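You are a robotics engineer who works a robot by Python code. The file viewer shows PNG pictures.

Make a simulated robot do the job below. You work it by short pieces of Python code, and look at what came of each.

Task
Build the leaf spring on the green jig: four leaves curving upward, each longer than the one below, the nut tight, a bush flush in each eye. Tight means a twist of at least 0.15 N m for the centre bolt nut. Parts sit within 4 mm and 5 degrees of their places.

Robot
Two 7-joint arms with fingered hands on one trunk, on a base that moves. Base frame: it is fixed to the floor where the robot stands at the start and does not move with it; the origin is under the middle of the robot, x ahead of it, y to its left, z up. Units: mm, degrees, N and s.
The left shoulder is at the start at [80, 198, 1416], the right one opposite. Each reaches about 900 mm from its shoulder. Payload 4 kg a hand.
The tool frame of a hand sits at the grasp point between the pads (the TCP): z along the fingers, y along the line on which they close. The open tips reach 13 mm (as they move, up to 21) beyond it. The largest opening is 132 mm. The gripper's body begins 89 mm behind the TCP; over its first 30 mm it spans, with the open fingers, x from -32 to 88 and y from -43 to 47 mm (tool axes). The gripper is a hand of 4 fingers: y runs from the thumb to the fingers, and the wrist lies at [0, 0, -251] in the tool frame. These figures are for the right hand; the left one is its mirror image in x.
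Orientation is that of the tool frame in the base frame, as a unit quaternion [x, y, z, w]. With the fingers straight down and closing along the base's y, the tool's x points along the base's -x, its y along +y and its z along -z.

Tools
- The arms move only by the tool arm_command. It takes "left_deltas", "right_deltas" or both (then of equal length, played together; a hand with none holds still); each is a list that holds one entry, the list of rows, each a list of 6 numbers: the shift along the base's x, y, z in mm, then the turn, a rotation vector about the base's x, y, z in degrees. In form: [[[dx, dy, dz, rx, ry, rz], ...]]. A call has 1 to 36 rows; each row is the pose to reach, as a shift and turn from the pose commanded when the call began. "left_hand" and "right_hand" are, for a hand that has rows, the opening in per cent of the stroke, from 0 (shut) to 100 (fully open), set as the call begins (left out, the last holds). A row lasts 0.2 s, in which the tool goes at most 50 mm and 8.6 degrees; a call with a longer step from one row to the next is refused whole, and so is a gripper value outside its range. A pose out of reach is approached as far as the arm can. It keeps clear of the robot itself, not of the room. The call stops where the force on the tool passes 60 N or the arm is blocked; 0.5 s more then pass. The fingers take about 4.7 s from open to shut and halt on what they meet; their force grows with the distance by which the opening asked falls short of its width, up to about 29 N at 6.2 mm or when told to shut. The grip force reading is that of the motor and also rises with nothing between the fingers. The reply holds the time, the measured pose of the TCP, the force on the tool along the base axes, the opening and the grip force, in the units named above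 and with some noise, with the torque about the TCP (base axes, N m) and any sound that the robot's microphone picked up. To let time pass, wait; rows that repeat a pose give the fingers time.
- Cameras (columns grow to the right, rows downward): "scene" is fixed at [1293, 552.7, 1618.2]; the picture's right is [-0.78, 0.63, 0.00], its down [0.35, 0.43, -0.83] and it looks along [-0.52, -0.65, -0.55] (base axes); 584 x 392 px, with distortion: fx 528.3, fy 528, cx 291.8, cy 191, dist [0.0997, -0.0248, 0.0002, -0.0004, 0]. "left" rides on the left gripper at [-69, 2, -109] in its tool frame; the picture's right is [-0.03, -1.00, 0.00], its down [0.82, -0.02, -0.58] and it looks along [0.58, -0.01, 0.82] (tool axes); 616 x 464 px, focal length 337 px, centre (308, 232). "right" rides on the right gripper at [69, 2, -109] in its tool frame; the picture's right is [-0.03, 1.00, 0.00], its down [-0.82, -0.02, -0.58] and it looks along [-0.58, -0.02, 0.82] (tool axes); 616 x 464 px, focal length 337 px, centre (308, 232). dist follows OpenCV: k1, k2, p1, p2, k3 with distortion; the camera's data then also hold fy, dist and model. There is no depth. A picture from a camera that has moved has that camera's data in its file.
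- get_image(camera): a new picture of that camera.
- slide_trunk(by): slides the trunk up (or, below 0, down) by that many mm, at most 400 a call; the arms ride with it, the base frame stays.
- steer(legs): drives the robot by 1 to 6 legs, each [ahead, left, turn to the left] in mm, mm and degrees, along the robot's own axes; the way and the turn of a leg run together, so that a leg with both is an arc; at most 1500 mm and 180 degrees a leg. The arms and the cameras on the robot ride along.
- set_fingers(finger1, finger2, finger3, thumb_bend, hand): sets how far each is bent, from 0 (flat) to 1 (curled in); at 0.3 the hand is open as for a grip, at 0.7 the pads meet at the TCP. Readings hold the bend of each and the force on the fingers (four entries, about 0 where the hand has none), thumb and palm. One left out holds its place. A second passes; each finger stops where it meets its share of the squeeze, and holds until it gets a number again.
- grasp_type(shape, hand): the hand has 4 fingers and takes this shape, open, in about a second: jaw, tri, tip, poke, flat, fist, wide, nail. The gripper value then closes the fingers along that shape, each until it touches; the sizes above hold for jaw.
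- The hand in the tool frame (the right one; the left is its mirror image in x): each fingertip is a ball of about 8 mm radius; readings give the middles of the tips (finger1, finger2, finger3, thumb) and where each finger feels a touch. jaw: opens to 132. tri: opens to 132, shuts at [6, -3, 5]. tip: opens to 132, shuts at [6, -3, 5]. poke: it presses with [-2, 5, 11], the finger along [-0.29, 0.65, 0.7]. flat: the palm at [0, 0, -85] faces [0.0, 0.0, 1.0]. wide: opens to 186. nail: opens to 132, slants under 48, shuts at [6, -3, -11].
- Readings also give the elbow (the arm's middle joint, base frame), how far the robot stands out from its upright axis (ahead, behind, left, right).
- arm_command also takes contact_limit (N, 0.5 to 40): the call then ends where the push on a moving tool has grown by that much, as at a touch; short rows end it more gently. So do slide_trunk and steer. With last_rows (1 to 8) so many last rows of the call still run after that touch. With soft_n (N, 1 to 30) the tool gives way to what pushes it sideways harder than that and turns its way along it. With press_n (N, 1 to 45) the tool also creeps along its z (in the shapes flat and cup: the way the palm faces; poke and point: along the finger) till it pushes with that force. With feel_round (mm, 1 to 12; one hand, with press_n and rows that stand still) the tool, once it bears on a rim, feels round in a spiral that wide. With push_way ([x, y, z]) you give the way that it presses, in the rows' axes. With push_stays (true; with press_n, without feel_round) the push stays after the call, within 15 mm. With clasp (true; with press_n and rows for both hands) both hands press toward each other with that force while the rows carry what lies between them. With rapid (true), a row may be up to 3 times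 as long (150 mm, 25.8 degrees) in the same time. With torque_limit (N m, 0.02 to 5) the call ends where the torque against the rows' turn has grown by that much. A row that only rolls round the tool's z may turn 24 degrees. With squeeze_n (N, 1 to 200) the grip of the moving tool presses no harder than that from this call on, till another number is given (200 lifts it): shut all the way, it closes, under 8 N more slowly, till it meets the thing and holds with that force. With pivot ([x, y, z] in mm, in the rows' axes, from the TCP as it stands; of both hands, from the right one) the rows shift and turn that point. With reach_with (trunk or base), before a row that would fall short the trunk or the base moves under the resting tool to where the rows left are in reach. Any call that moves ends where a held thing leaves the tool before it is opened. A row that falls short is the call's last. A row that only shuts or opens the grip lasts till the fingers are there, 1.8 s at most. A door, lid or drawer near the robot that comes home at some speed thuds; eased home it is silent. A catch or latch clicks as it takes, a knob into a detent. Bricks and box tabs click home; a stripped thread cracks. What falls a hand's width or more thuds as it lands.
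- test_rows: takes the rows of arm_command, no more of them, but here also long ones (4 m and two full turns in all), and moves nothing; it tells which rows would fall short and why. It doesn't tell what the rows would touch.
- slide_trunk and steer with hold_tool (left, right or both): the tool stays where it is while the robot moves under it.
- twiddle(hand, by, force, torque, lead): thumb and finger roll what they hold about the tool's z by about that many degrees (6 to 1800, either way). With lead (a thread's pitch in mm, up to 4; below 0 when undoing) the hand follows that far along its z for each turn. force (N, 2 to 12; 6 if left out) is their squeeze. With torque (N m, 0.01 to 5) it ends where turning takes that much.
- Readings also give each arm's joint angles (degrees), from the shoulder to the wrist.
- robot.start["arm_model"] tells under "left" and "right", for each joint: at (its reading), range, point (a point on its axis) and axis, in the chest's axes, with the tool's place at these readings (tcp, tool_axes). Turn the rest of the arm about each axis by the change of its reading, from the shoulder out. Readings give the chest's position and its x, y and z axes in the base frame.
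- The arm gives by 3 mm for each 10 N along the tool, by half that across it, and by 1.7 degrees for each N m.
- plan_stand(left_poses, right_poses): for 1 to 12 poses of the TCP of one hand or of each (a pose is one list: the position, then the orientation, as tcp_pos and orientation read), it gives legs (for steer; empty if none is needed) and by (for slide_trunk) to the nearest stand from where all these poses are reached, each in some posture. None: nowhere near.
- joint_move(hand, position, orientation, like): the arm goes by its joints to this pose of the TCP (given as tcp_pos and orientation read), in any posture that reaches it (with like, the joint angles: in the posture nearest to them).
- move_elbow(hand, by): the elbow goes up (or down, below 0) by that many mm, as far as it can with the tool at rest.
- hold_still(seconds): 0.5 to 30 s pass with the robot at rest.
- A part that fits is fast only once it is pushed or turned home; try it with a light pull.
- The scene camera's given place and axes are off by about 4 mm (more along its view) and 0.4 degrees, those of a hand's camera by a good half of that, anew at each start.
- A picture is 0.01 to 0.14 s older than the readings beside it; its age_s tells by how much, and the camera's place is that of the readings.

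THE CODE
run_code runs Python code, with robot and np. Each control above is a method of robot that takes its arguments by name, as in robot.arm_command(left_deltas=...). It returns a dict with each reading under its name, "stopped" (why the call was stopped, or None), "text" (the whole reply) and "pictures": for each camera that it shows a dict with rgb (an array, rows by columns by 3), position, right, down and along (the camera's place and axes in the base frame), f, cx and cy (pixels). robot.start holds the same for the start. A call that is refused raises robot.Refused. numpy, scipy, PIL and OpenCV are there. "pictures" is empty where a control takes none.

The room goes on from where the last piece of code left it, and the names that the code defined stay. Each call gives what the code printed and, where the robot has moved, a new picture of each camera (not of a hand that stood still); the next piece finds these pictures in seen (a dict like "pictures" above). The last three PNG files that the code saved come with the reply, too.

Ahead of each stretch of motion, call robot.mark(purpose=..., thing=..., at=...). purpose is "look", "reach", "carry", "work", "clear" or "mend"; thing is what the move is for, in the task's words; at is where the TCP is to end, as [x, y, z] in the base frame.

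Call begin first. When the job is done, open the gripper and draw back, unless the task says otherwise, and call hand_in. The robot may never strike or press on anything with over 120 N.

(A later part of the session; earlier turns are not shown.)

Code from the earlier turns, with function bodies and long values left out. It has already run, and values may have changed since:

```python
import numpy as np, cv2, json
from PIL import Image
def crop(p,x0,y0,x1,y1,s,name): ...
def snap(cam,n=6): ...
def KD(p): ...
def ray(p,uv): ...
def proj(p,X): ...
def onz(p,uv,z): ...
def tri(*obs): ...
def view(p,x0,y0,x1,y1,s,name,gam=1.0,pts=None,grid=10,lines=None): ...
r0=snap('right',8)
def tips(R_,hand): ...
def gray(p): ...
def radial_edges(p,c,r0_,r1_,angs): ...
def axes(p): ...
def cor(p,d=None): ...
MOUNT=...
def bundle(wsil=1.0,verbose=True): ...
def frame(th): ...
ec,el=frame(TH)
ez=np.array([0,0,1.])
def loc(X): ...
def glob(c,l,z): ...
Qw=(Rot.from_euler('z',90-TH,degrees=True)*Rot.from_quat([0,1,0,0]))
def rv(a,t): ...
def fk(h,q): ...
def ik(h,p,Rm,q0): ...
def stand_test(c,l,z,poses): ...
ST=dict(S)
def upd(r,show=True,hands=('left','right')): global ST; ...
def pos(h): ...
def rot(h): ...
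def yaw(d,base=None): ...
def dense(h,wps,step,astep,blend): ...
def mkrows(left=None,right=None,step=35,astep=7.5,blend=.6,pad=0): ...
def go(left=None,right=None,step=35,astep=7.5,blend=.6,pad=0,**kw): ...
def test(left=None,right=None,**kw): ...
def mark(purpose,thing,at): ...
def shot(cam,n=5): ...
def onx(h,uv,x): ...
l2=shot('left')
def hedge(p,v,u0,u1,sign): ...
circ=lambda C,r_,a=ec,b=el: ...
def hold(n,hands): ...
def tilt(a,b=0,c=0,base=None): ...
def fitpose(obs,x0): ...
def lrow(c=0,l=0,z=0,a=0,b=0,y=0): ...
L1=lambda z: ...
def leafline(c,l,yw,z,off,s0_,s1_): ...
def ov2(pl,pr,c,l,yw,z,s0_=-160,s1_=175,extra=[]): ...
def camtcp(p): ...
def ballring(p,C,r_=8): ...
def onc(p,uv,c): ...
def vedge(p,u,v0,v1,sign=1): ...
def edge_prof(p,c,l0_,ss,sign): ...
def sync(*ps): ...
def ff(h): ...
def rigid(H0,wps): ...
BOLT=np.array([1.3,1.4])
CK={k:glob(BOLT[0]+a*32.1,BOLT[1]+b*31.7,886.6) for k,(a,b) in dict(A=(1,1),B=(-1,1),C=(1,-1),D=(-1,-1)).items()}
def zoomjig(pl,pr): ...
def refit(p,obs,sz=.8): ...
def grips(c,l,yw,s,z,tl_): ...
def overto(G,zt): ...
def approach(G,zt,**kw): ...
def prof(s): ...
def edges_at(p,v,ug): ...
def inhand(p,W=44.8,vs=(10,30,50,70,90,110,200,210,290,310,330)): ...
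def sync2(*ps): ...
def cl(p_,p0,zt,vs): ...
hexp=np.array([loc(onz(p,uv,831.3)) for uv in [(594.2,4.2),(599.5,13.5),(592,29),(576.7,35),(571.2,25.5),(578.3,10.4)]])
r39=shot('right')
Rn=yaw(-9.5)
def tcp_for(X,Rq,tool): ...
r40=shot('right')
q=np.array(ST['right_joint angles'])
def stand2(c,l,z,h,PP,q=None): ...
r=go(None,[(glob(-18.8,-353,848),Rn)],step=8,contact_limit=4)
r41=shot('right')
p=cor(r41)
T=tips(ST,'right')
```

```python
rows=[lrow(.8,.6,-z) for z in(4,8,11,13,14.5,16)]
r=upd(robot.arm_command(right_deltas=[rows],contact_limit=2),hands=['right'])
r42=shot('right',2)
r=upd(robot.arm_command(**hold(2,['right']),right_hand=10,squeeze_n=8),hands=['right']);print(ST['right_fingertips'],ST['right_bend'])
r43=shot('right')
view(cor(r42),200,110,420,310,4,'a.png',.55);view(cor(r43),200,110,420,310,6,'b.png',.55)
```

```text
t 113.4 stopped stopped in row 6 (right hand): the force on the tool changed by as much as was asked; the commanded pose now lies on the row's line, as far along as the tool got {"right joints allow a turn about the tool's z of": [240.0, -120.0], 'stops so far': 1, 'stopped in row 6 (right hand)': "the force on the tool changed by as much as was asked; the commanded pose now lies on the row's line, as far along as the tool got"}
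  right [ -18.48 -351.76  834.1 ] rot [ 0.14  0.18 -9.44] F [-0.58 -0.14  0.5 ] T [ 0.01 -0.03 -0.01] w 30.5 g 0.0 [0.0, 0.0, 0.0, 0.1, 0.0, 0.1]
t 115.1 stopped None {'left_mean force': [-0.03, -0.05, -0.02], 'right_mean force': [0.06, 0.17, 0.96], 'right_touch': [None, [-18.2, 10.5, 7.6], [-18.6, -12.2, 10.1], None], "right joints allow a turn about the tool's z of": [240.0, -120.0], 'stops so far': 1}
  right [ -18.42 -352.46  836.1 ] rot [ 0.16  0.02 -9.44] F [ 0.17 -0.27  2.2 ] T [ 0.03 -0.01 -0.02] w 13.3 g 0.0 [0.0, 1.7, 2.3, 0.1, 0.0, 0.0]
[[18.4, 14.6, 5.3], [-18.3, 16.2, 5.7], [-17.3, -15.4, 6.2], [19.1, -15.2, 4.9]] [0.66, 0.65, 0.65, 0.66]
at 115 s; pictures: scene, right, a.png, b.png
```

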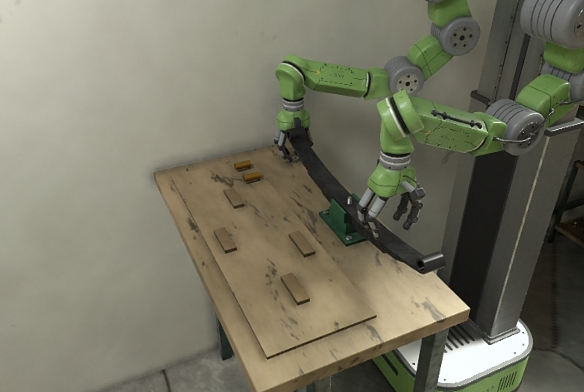

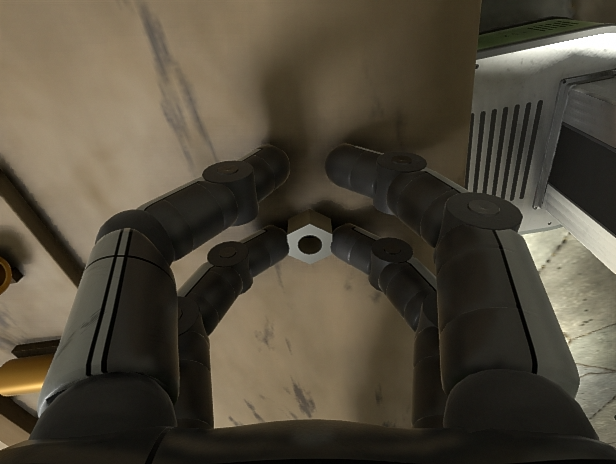

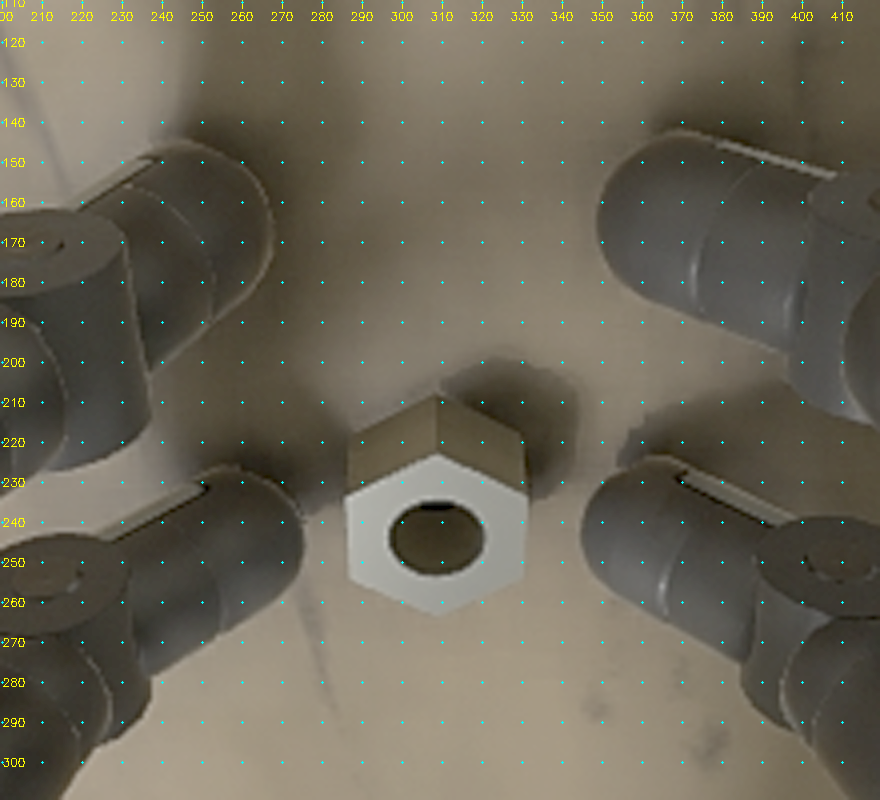

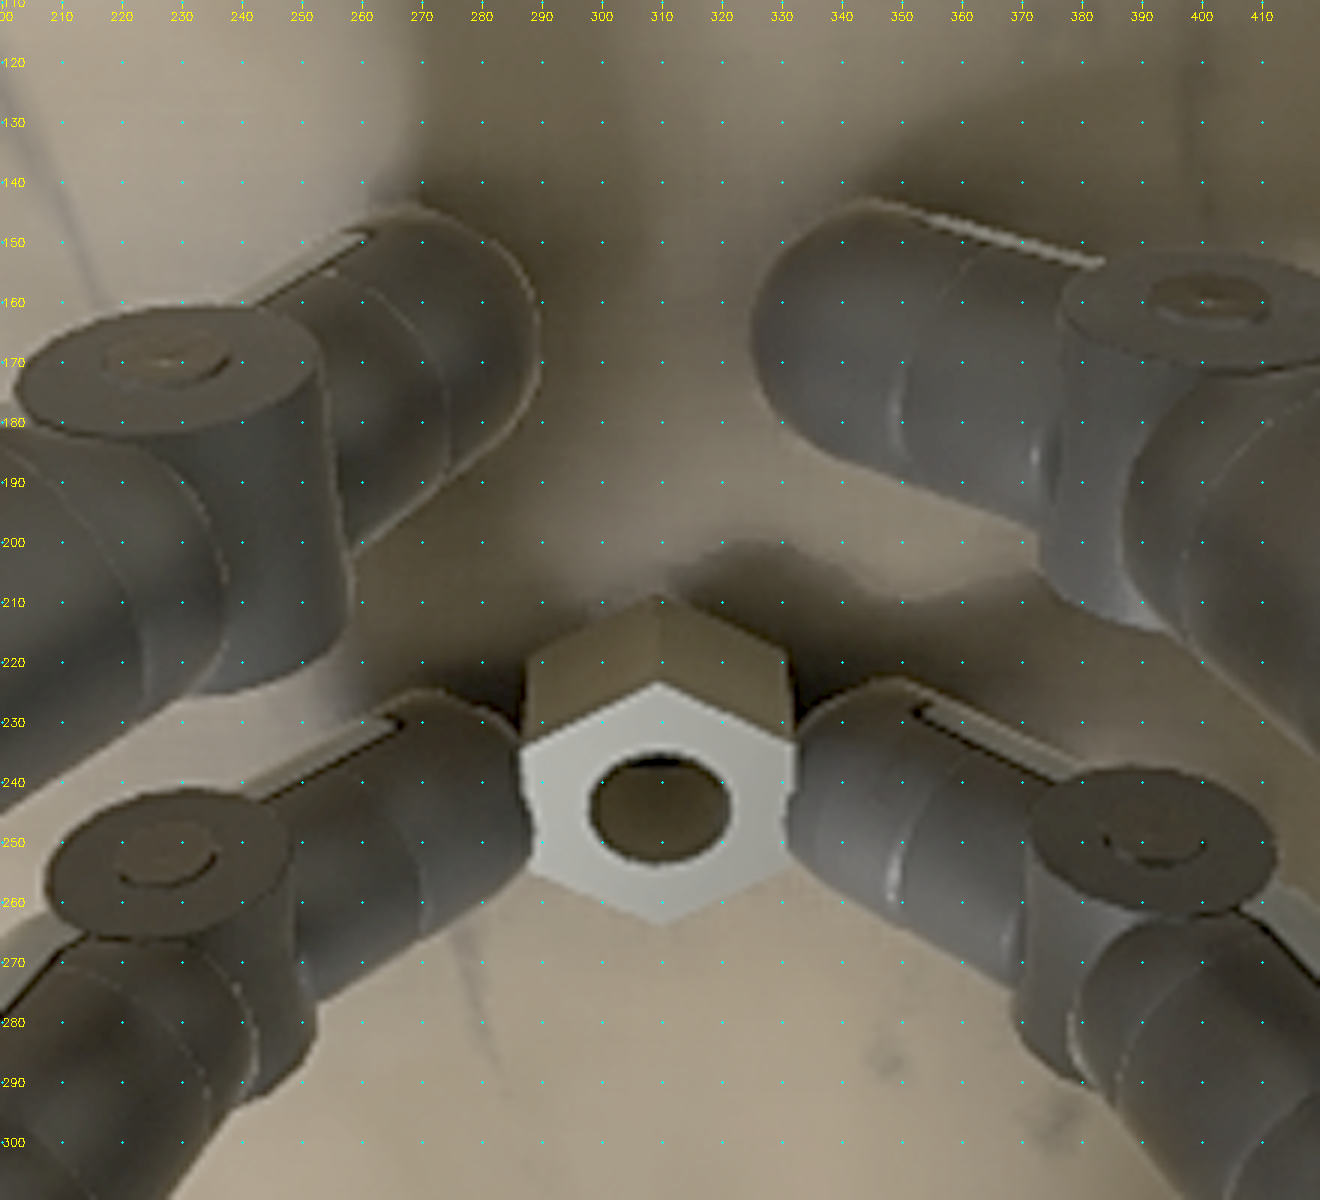

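```python
r=upd(robot.set_fingers(hand='right',finger2=.8,finger3=.8),hands=['right']);print(ST['right_fingertips'],ST['right_bend'])
r44=shot('right',2);view(cor(r44),200,110,420,310,4,'a.png',.55)
if min(ff('right')[1:3])>4:
    mark('carry','centre bolt nut',glob(1.3,-16.6,915))
    r=upd(robot.arm_command(right_deltas=[[lrow(z=z) for z in(3,9,15,18)]]),hands=['right']);print(ST['right_fingertips'],ST['right_bend'])
    r45=shot('right');view(cor(r45),200,110,420,310,6,'b.png',.55)
```

```text
t 116.0 stopped None {'left_mean force': [0.09, 0.04, -0.1], 'right_mean force': [0.11, -0.06, 1.45], 'right_touch': [None, [-18.2, 10.2, 7.4], [-17.8, -11.0, 8.1], None], 'stops so far': 1}
  right [ -18.42 -352.46  835.8 ] rot [ 0.23  0.11 -9.44] F [0.06 0.63 2.4 ] T [ 0.06 -0.05 -0.03] w 13.9 g 2.6 [0.1, 2.8, 3.5, 0.1, 0.1, 0.1]
[[18.4, 14.6, 5.3], [-18.3, 16.2, 5.7], [-17.3, -15.4, 6.2], [19.1, -15.2, 4.9]] [0.66, 0.65, 0.65, 0.66]
at 116 s; pictures: scene, a.png
```

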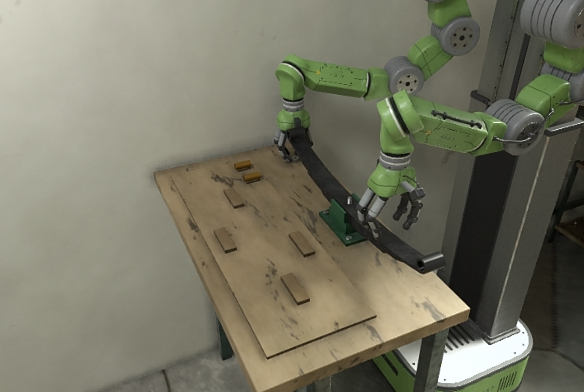

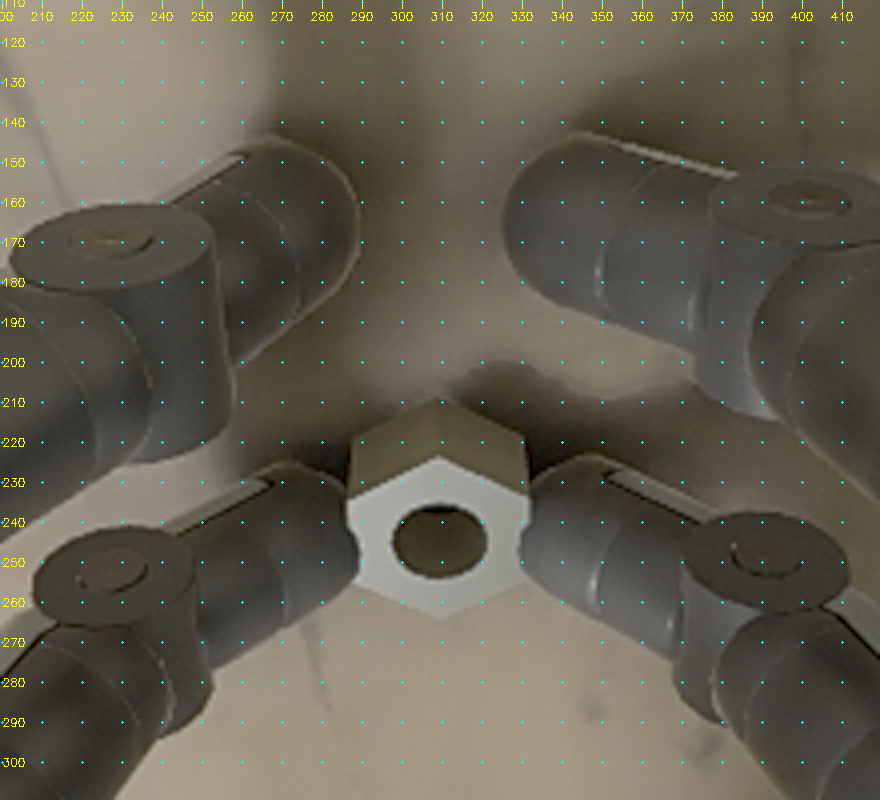

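```python
m=cor(MOUNT['right'])
for zt in(13,14,15,16,18):
    B_=onz(m,(309.3,208.5),zt);T_=onx('right',(309.3,223.3),B_[0]);print(zt,B_,T_,onz(m,(309.7,244.3),T_[2]),onz(m,(332,233.5),T_[2])-onz(m,(286.3,234),T_[2]),onz(m,(309.7,264),T_[2]))
X,e=tri((cor(r39),(536.8,129.5)),(cor(r41),(305.8,228.6)),(cor(r40),(350.3,217.4)),(cor(r42),(308.7,244)),(cor(r0),(166.3,264)),(cor(l2),(203.3,374.3)));print(loc(X),e)
for p in(r42,r43,r44): print(loc(camtcp(p)[0]))
```

```text
13 [-4.9   0.51 13.  ] [-4.9   0.44  1.49] [-15.66   0.36   1.49] [-0.27 18.99  0.  ] [-26.68   0.11   1.49]
14 [-5.51  0.5  14.  ] [-5.51  0.43  2.4 ] [-16.36   0.35   2.4 ] [-0.27 19.14  0.  ] [-27.47   0.1    2.4 ]
15 [-6.13  0.49 15.  ] [-6.13  0.42  3.31] [-17.06   0.34   3.31] [-0.27 19.3  -0.  ] [-28.25   0.09   3.31]
16 [-6.74  0.49 16.  ] [-6.74  0.41  4.22] [-17.76   0.33   4.22] [-0.27 19.45  0.  ] [-29.04   0.08   4.22]
18 [-7.96  0.47 18.  ] [-7.96  0.4   6.04] [-19.15   0.31   6.04] [-0.28 19.75  0.  ] [-30.61   0.05   6.04]
[ -16.03 -335.13  831.31] [array([-2.2, -0.4]), array([-0.4, -0.6]), array([ 0.4, -0.5]), array([ 1.2, -0.4]), array([0.5, 0.6]), array([-0.6,  0.5])]
[ -18.34 -351.85  834.8 ]
[ -18.74 -352.57  835.21]
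[ -18.76 -352.53  834.83]
at 116 s; pictures: none, as the robot has not moved
```

```python
mark('carry','centre bolt nut',glob(1.3,-16.6,915))
r=upd(robot.arm_command(right_deltas=[[lrow(z=z) for z in(2,7,13,17)]],squeeze_n=16),hands=['right']);print(ST['right_fingertips'],ST['right_bend'])
r45=shot('right');view(cor(r45),200,110,420,310,6,'b.png',.55)
```

```text
t 117.1 stopped None {'right_touch': [None, [-17.6, 8.8, 6.3], [-18.4, -10.3, 6.0], None], "right joints allow a turn about the tool's z of": [250.0, -120.0], 'stops so far': 1}
  right [ -18.92 -352.07  851.  ] rot [ 0.16  0.02 -9.44] F [-0.44 -0.31  0.1 ] T [-0.02  0.06  0.  ] w 13.9 g 3.2 [0.0, 2.7, 2.6, 0.0, 0.0, 0.0]
[[18.4, 14.6, 5.3], [-18.3, 16.2, 5.7], [-17.3, -15.4, 6.2], [19.1, -15.2, 4.9]] [0.66, 0.65, 0.65, 0.66]
at 117 s; pictures: scene, right, b.png
```

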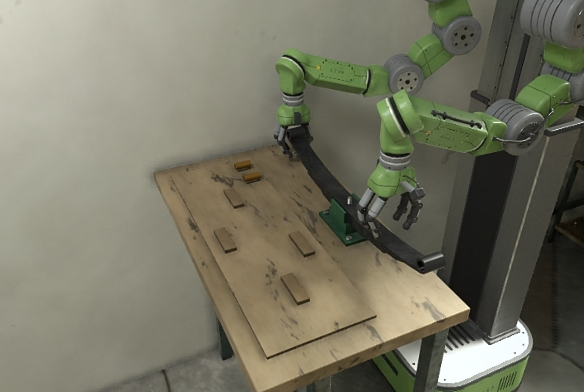

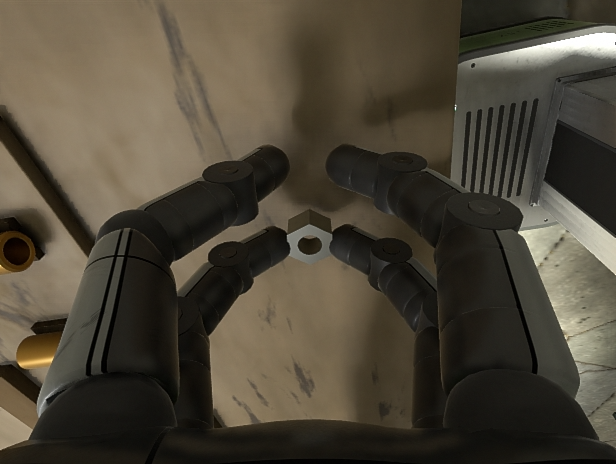

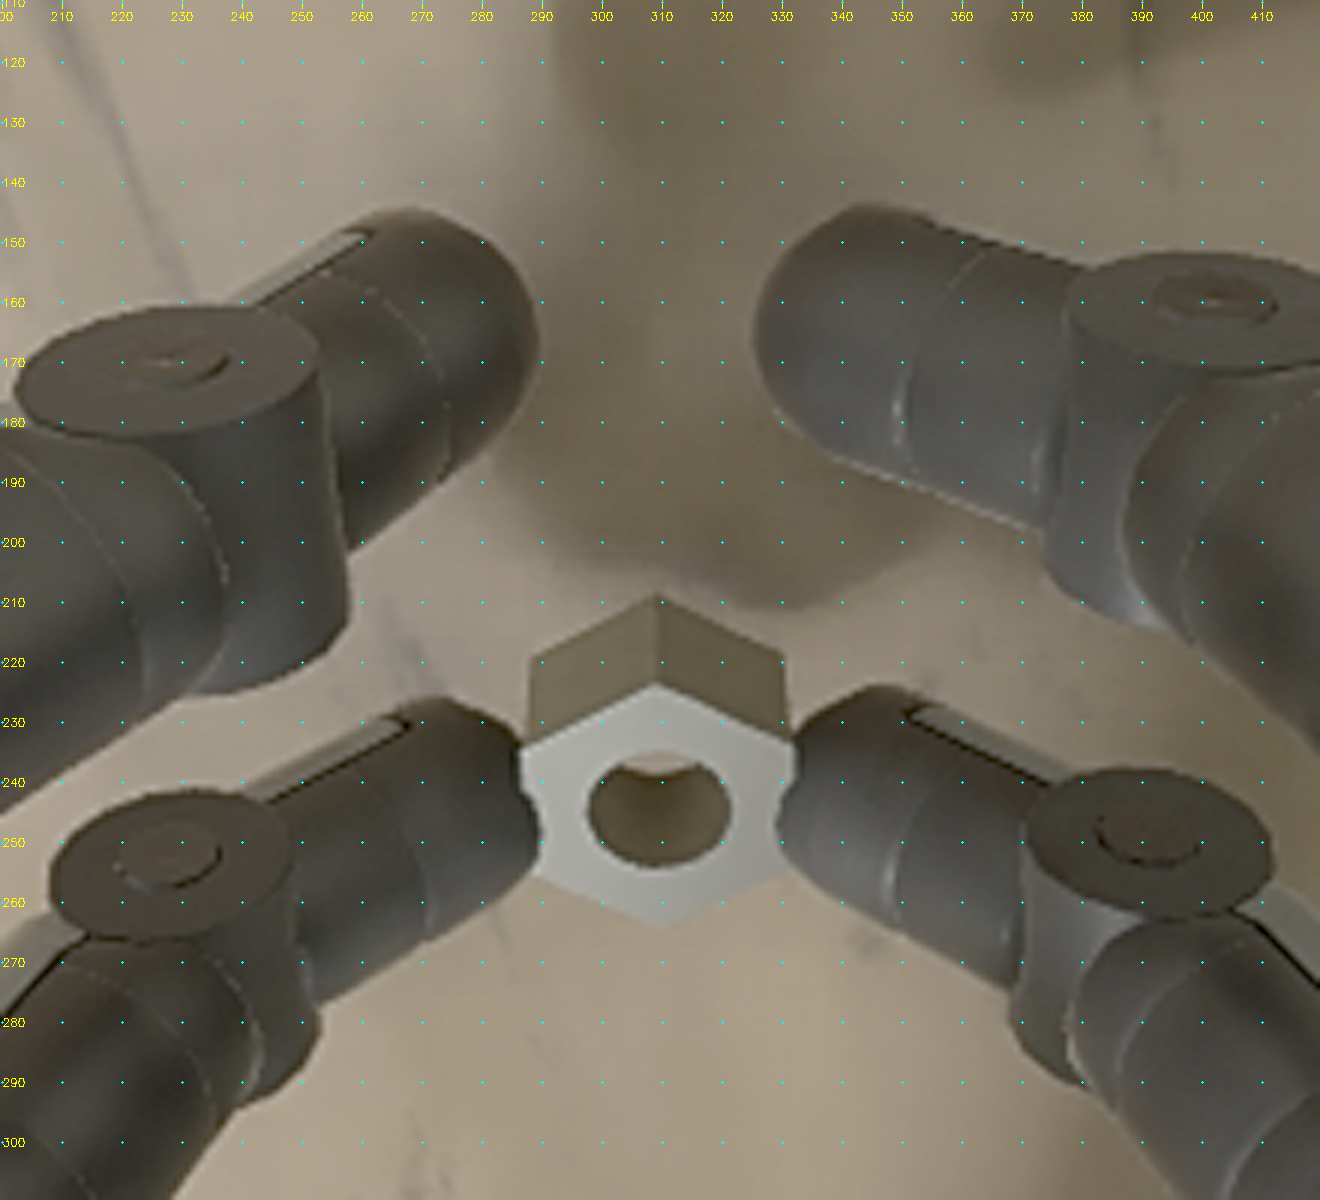

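```python
NT=np.array([-16.8,.3,0])
Y0=120
Tb=tcp_for(glob(*BOLT,922),yaw(Y0),NT);print(loc(Tb))
Rw=[(glob(30,-354,855),yaw(-3)),(glob(88,-350,868),yaw(0)),(glob(104,-290,905),yaw(25)),(glob(75,-120,930),yaw(85)),(Tb+[0,0,8],yaw(Y0)),(Tb,yaw(Y0))]
Lw=[(glob(1.3,178,925),Qw)]
a=mkrows(Lw,Rw,step=24,astep=8);print(len(a['right_deltas'][0]))
t=robot.test_rows(**a)['text'];print(t[:300]);assert t.startswith('every')
r=upd(robot.arm_command(**a));print(ST['right_joint angles'])
r46=shot('right');l46=shot('left');sync2(l46,r46)
def boltlines(z0=886): return [circ(glob(*BOLT,z),rr) for z,rr in((z0,5),(902.5,4))]
view(cor(r46),200,110,420,310,6,'b.png',.55,lines=boltlines(),pts=list(CK.values()))
view(cor(l46),230,330,390,464,8,'a.png',.55,lines=boltlines(),pts=list(CK.values()))
```

```text
[ 15.7   10.06 922.  ]
24
every row is in reach
left fingertips at the last pose, as now bent (base frame): [[558.0, 19.0, 920.0], [550.0, -16.0, 920.0], [618.0, -32.0, 920.0], [627.0, 2.0, 920.0]]
right fingertips at the last pose, as now bent (base frame): [[584.0, -181.0, 917.0], [550.0, -193.0, 916.0], [541.0, -162.0, 91
t 122.4 stopped None {'right_touch': [None, [-17.8, 9.1, 5.8], [-17.7, -10.3, 5.7], None], "left joints allow a turn about the tool's z of": [110.0, -250.0], "right joints allow a turn about the tool's z of": [330.0, -40.0], 'stops so far': 1}
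  left [  0.5  178.27 923.9 ] rot [-0.02  0.16 -0.16] F [-0.47 -1.04  0.1 ] T [ 0.02  0.   -0.02] w 56.1 g 0.1 [0.0, 0.1, 0.1, 0.1, 0.1, 0.1]
  right [ 16.36  12.02 921.8 ] rot [  0.19   0.02 120.08] F [ 0.32  0.38 -0.7 ] T [ 0.01 -0.03  0.  ] w 14.0 g 2.9 [0.0, 2.7, 2.7, 0.0, 0.1, 0.0]
[-34.6, -10.3, 79.3, 36.0, 131.2, 132.8, -134.2]
sync left [  1.21 178.87 924.13] [ 0.11  0.17 -0.2 ]
sync right [ 16.11  11.84 921.83] [  0.07   0.03 120.15]
at 122 s; pictures: scene, right, left, b.png, a.png
```

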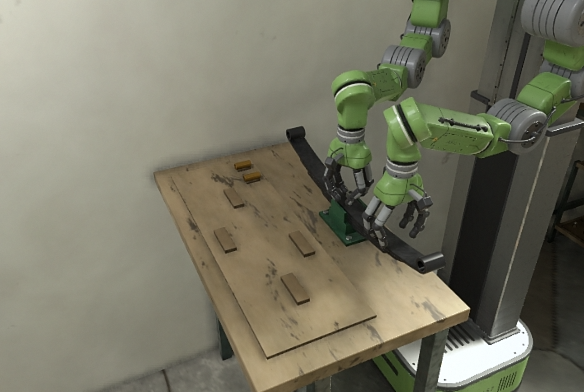

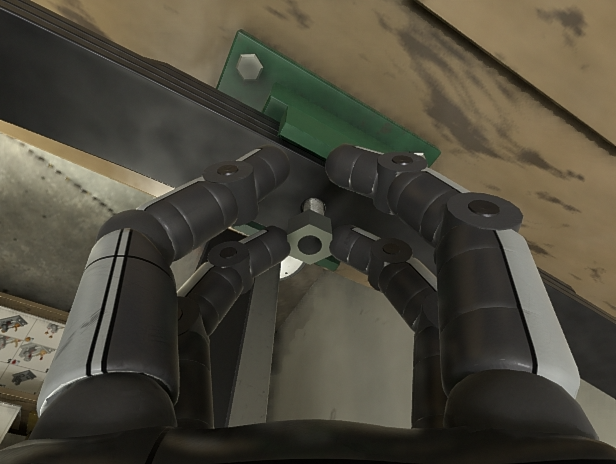

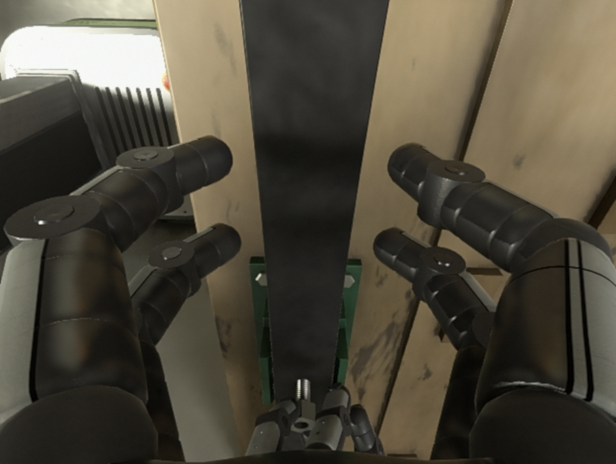

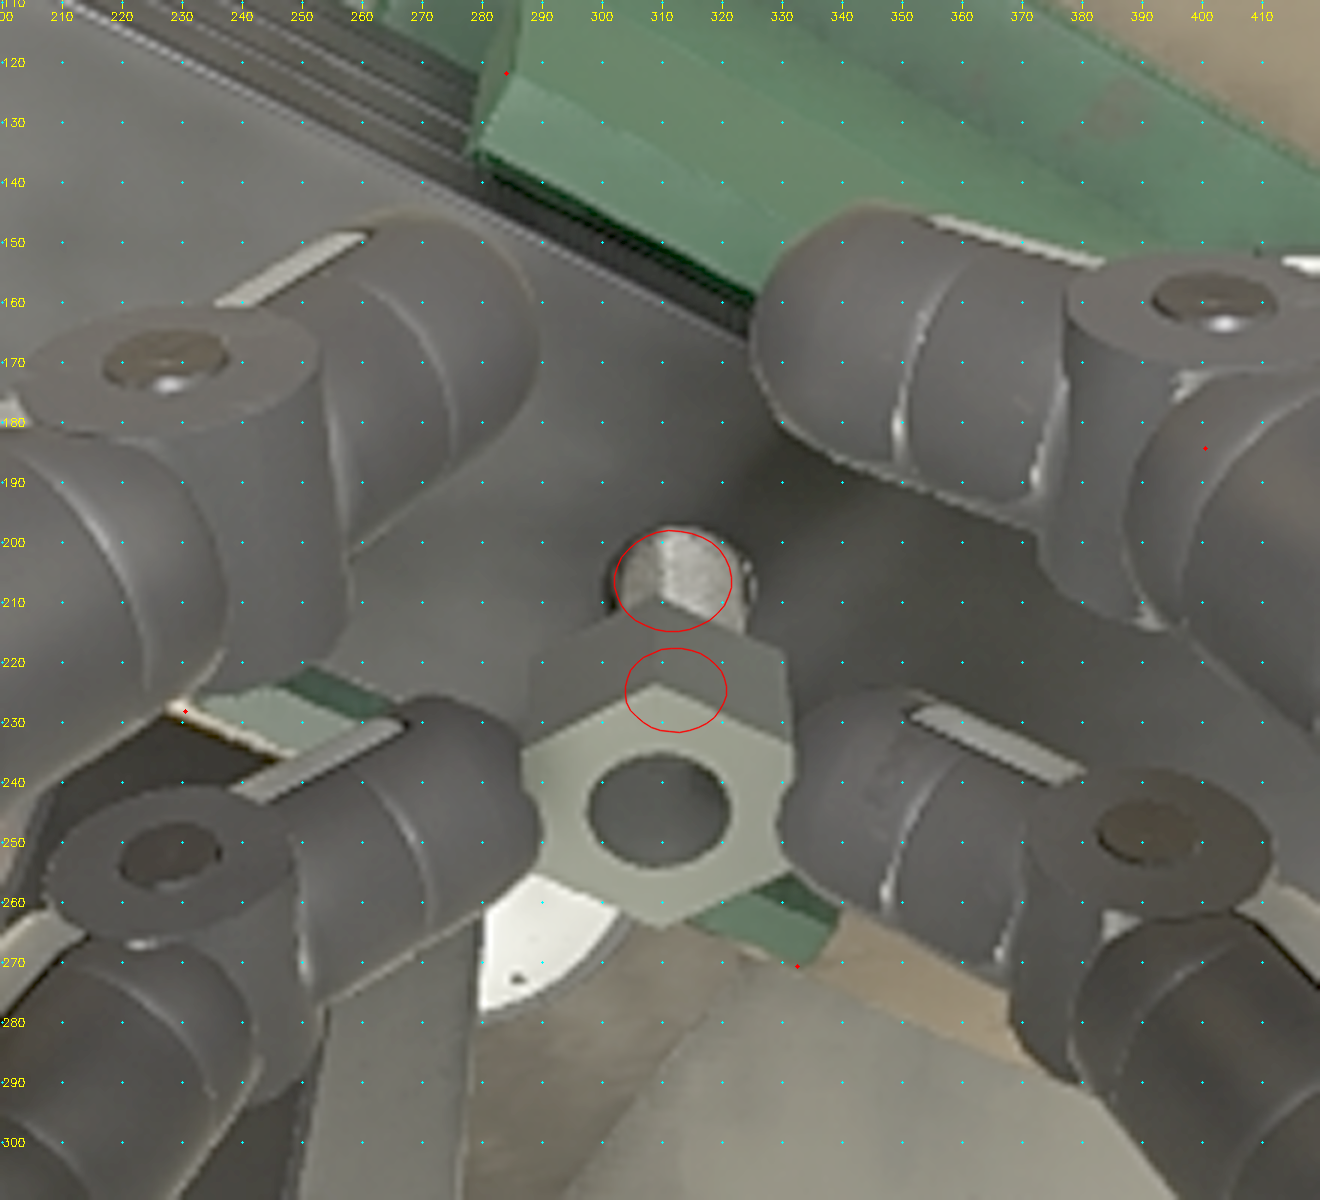

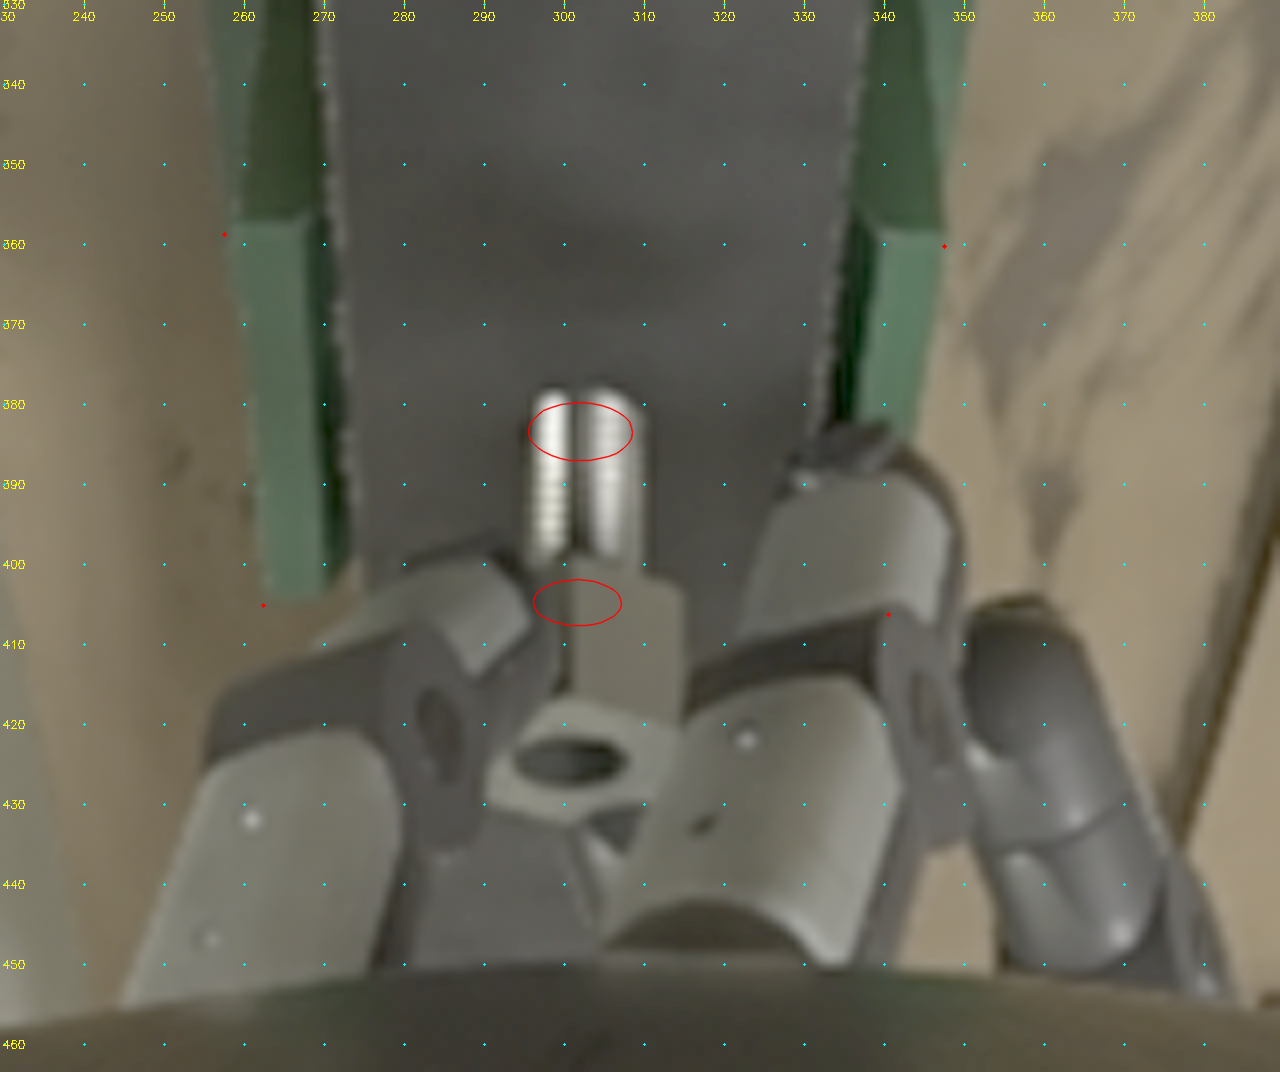

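```python
pl=refit(l46,[(CK['A'],(347.6,358.5)),(CK['B'],(258.5,357.3)),(CK['D'],(263,404.3)),(glob(*BOLT,886),(302.7,382))])
pr=refit(r46,[(CK['C'],(285.5,121.7)),(CK['B'],(333.5,271)),(glob(*BOLT,886),(313.2,206.2))])
X,e=tri((pl,(300.8,424.7)),(pr,(309.6,244.7)));print(loc(X),e)
print(rot('right').inv().apply(X-pos('right')-(pr['position']-cor(r46)['position'])))
```

```text
shift [-0.36 -0.45  0.87] [ 0.4  0.3 -0.3  0.1 -0.  -0.5 -0.1  0.1]
shift [43.77 22.43 90.94] [ 77.5  64.8 -76.7 -56.8  -4.8  -5.8]
[ -5.45  -4.13 920.85] [array([-8.8,  8.9]), array([  1.1, -10.8])]
[-75.71   0.45  91.99]
at 122 s; pictures: none, as the robot has not moved
```

```python
pr=refit(r46,[(CK['A'],(285.5,121.7)),(CK['D'],(333.5,271)),(glob(*BOLT,886),(313.2,206.2))])
X,e=tri((pl,(300.8,424.7)),(pr,(309.6,244.7)));print(loc(X),e)
print(rot('right').inv().apply(X-camtcp(r46)[0]-(pr['position']-cor(r46)['position'])))
```

```text
shift [-0.42  0.56 -0.18] [-0.1 -0.   0.2 -0.3 -0.1  0.3]
[  0.57   3.25 918.28] [array([ 0., -0.]), array([-0.,  0.])]
[-17.37   0.29   3.42]
at 122 s; pictures: none, as the robot has not moved
```

```python
r=upd(robot.set_fingers(hand='right',finger2=.8,finger3=.8),hands=['right'])
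rows=[lrow(.5,-1.2,-1),lrow(.7,-1.8,-2.5)]+[lrow(.7,-1.8,-z) for z in(4,5.5,7,8.5,10,11.5)]
r=upd(robot.arm_command(right_deltas=[rows],contact_limit=2),hands=['right'])
def nutview(n=4):
    global lp,rp
    rp=shot('right',n);lp=shot('left',n);sync2(rp)
    view(cor(rp),220,130,400,300,5,'b.png',.55,lines=boltlines(),pts=list(CK.values()))
    view(pl|{'rgb':lp['rgb']},240,345,370,455,8,'a.png',.55,lines=boltlines())
nutview()
```

```text
t 123.2 stopped None {'left_mean force': [-0.24, -0.11, -0.17], 'right_mean force': [0.02, -0.06, -0.15], 'right_touch': [None, [-17.6, 9.2, 5.1], [-17.9, -9.9, 5.6], None], 'stops so far': 1}
  right [ 15.65  11.13 922.6 ] rot [  0.22  -0.17 120.08] F [-0.82 -1.32 -1.1 ] T [ 0.   -0.01  0.01] w 14.0 g 5.8 [0.0, 5.5, 5.5, 0.0, 0.0, 0.0]
t 125.8 stopped stopped in row 8 (right hand): the force on the tool changed by as much as was asked; the commanded pose now lies on the row's line, as far along as the tool got {'right_touch': [None, [-18.1, 9.3, 4.4], [-17.7, -9.3, 5.0], None], "right joints allow a turn about the tool's z of": [330.0, -40.0], 'stops so far': 1, 'stopped in row 8 (right hand)': "the force on the tool changed by as much as was asked; the commanded pose now lies on the row's line, as far along as the tool got"}
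  right [ 16.82   9.66 910.  ] rot [  0.11  -0.09 120.08] F [-0.12  0.49 -1.5 ] T [ 0.04 -0.06 -0.02] w 14.0 g 5.7 [0.0, 5.4, 5.2, 0.0, 0.1, 0.0]
sync right [ 16.     9.47 910.13] [  0.13  -0.13 120.08]
at 126 s; pictures: scene, right, b.png, a.png
```

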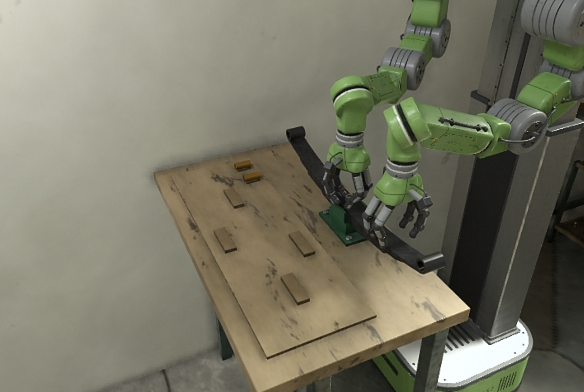

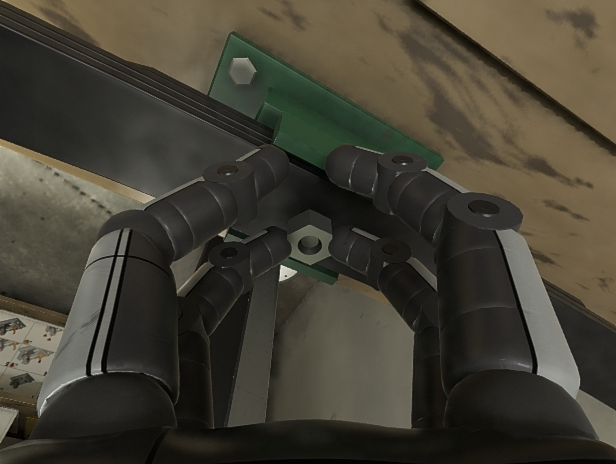

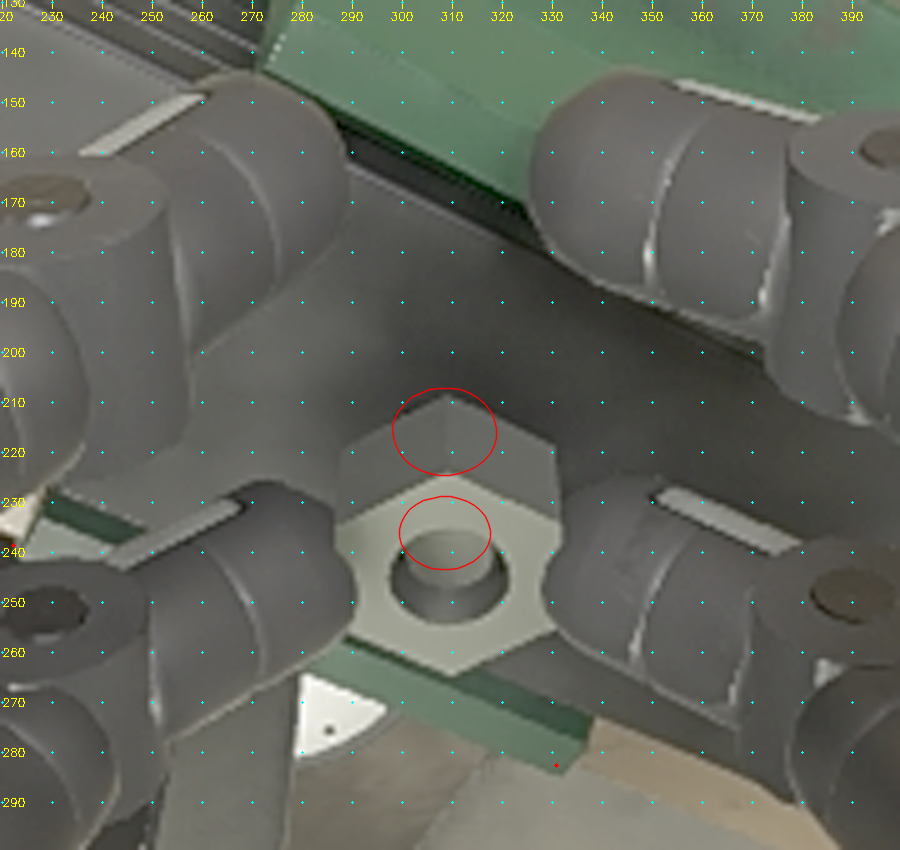

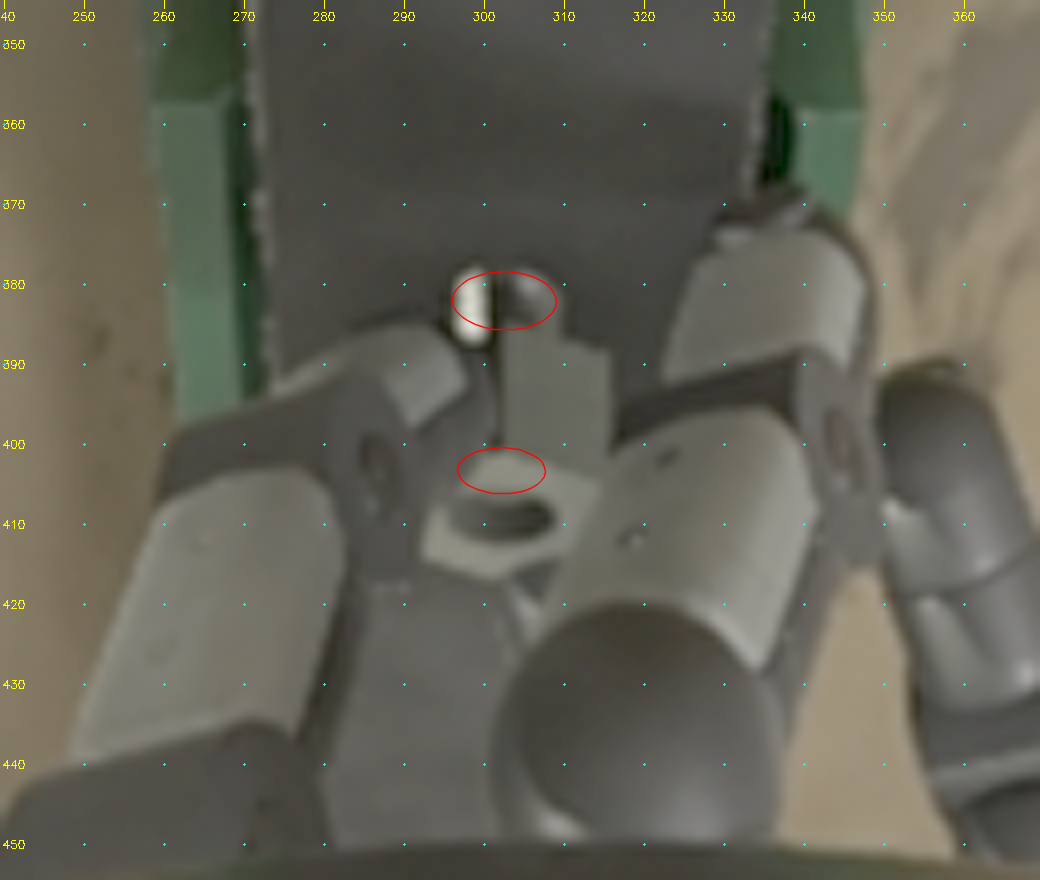

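```python
NT=np.array([-17.6,.2,0])
def turnrows(deg,dz=0,stepdeg=20,off=(0,0,0)):
    n=int(np.ceil(abs(deg)/stepdeg))+1;w=np.r_[.5,np.ones(n-2),.5];f=np.cumsum(w)/w.sum()
    return [lrow(off[0]*min(1,3*x),off[1]*min(1,3*x),off[2]*min(1,6*x)+dz*x,y=deg*x) for x in f]
def turn(deg,dz=0,stepdeg=20,off=(0,0,0),**kw):
    a=dict(right_deltas=[turnrows(deg,dz,stepdeg,off)],pivot=[float(x) for x in rot('right').apply(NT)],**kw)
    return upd(robot.arm_command(**a),hands=['right'])
mark('work','centre bolt nut',tcp_for(glob(*BOLT,901),yaw(-180),NT))
try:
    r=turn(-150,-.6,12,off=(0,0,-.8),torque_limit=.12)
except robot.Refused as e:
    print('refused',e)
    r=turn(-150,-.6,8.4,off=(0,0,-.8),torque_limit=.12)
print(loc(pos('right')+rot('right').apply(NT)));nutview()
```

```text
refused row 2 steps farther than a row can; nothing moved
t 129.9 stopped None {'right_touch': [None, [-18.3, 9.4, 4.3], [-17.0, -9.6, 4.6], None], "right joints allow a turn about the tool's z of": [180.0, -190.0], 'stops so far': 1}
  right [ -7.11 -15.47 909.  ] rot [ -0.44   0.2  -29.72] F [-0.51  1.73  1.5 ] T [0.03 0.02 0.05] w 14.0 g 5.8 [0.0, 6.0, 5.0, 0.0, 0.0, 0.0]
[  1.44  -0.09 908.86]
sync right [ -6.63 -14.78 909.16] [ -0.38   0.11 -29.77]
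at 130 s; pictures: scene, right, b.png, a.png
```

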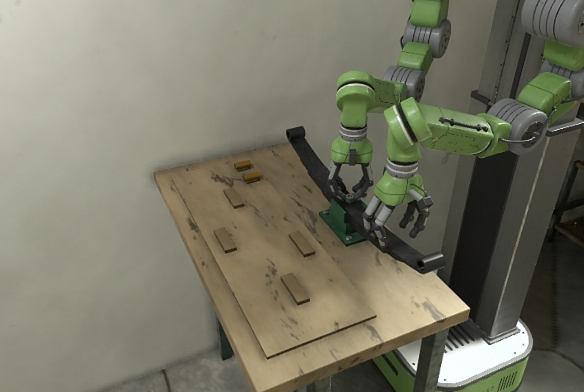

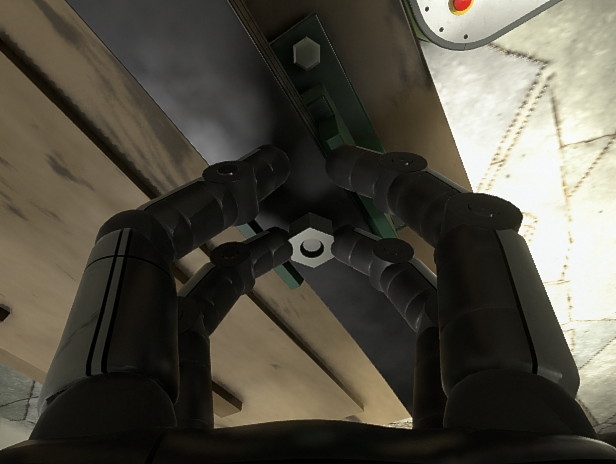

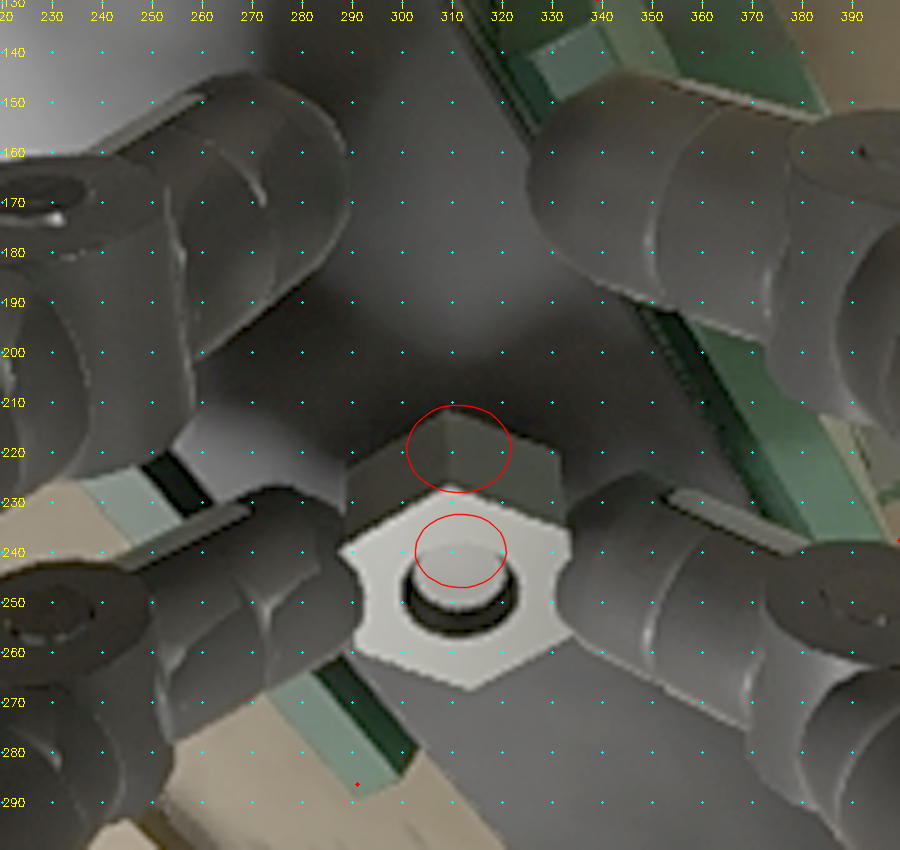

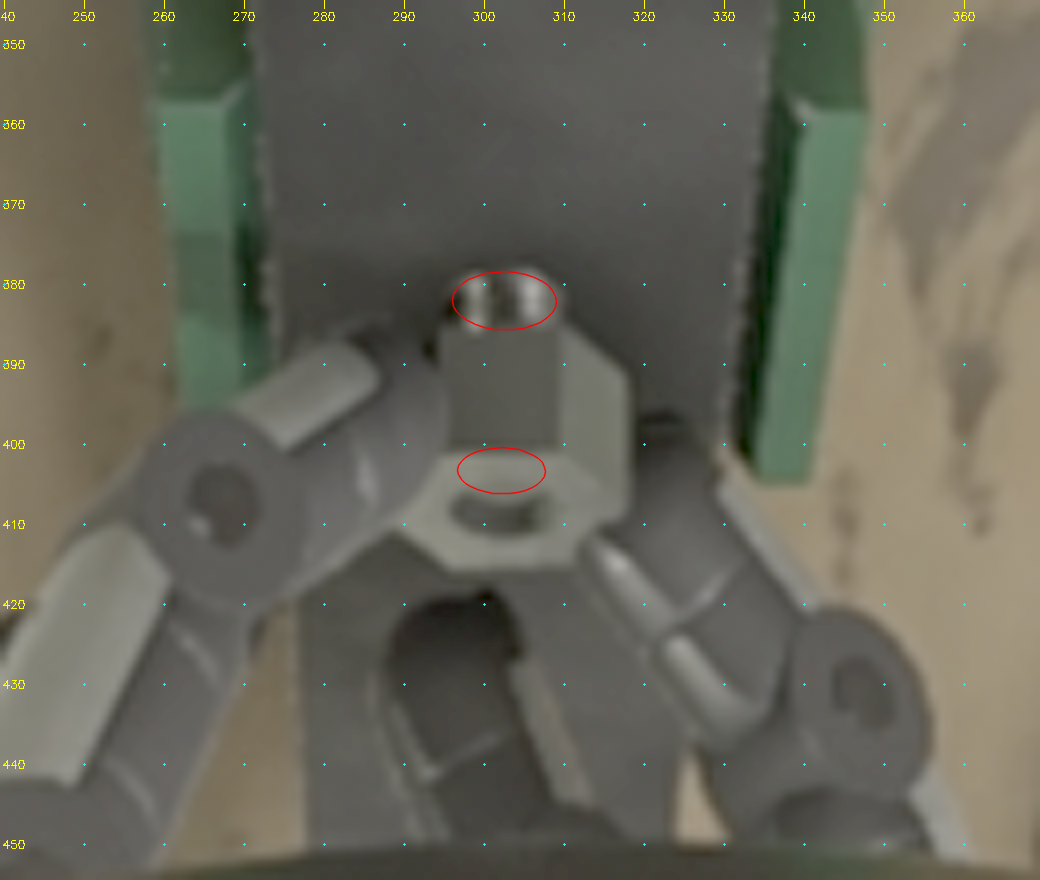

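```python
r=turn(-165,-.7,17,off=(-.3,.9,0),torque_limit=.15,rapid=True,squeeze_n=30)
print(loc(pos('right')+rot('right').apply(NT)));ra=shot('right',2)
assert r['stopped'] is None
r=upd(robot.set_fingers(hand='right',finger2=.61,finger3=.61),hands=['right']);print(ST['right_fingertips'])
rb=shot('right',2)
r=turn(306,0,24,rapid=True)
print(loc(pos('right')+rot('right').apply(NT)));nutview()
Image.fromarray(np.hstack([(255*(cv2.resize(p['rgb'][190:290,250:370],None,fx=5,fy=5,interpolation=cv2.INTER_CUBIC)/255)**.55).astype(np.uint8) for p in(ra,rb)])).save('c.png')
```

```text
t 133.3 stopped None {'right_touch': [None, [-18.3, 9.6, 4.8], [-18.3, -9.6, 5.2], None], "right joints allow a turn about the tool's z of": [10.0, -360.0], 'stops so far': 1}
  right [  5.77  17.62 908.5 ] rot [ -0.15  -0.73 165.25] F [2.16 0.41 2.  ] T [0.   0.   0.06] w 14.0 g 5.7 [0.0, 6.3, 4.7, 0.0, 0.0, 0.0]
[  1.49   0.55 908.34]
t 134.3 stopped None {'left_mean force': [-0.03, -0.21, -0.17], 'right_mean force': [0.74, -0.06, 0.32], 'stops so far': 1}
  right [  4.8   17.39 908.5 ] rot [  0.21  -0.81 165.15] F [ 1.07  0.67 -0.4 ] T [ 0.01  0.02 -0.01] w 14.0 g 0.0 [0.0, 0.0, 0.0, 0.0, 0.1, 0.1]
[[18.4, 14.6, 5.3], [-18.4, 23.1, 4.8], [-18.3, -24.0, 4.9], [19.1, -15.2, 4.9]]
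t 137.5 stopped None {"right joints allow a turn about the tool's z of": [320.0, -50.0], 'stops so far': 1}
  right [ 15.94   7.29 907.6 ] rot [  0.02  -0.19 111.2 ] F [-0.13 -0.34  0.3 ] T [-0.05  0.03  0.02] w 14.0 g 0.0 [0.0, 0.0, 0.1, 0.0, 0.0, 0.0]
[ -0.39   0.74 907.56]
sync right [ 15.64   7.02 907.26] [  0.05  -0.14 111.22]
at 137 s; pictures: scene, right, b.png, a.png, c.png
```

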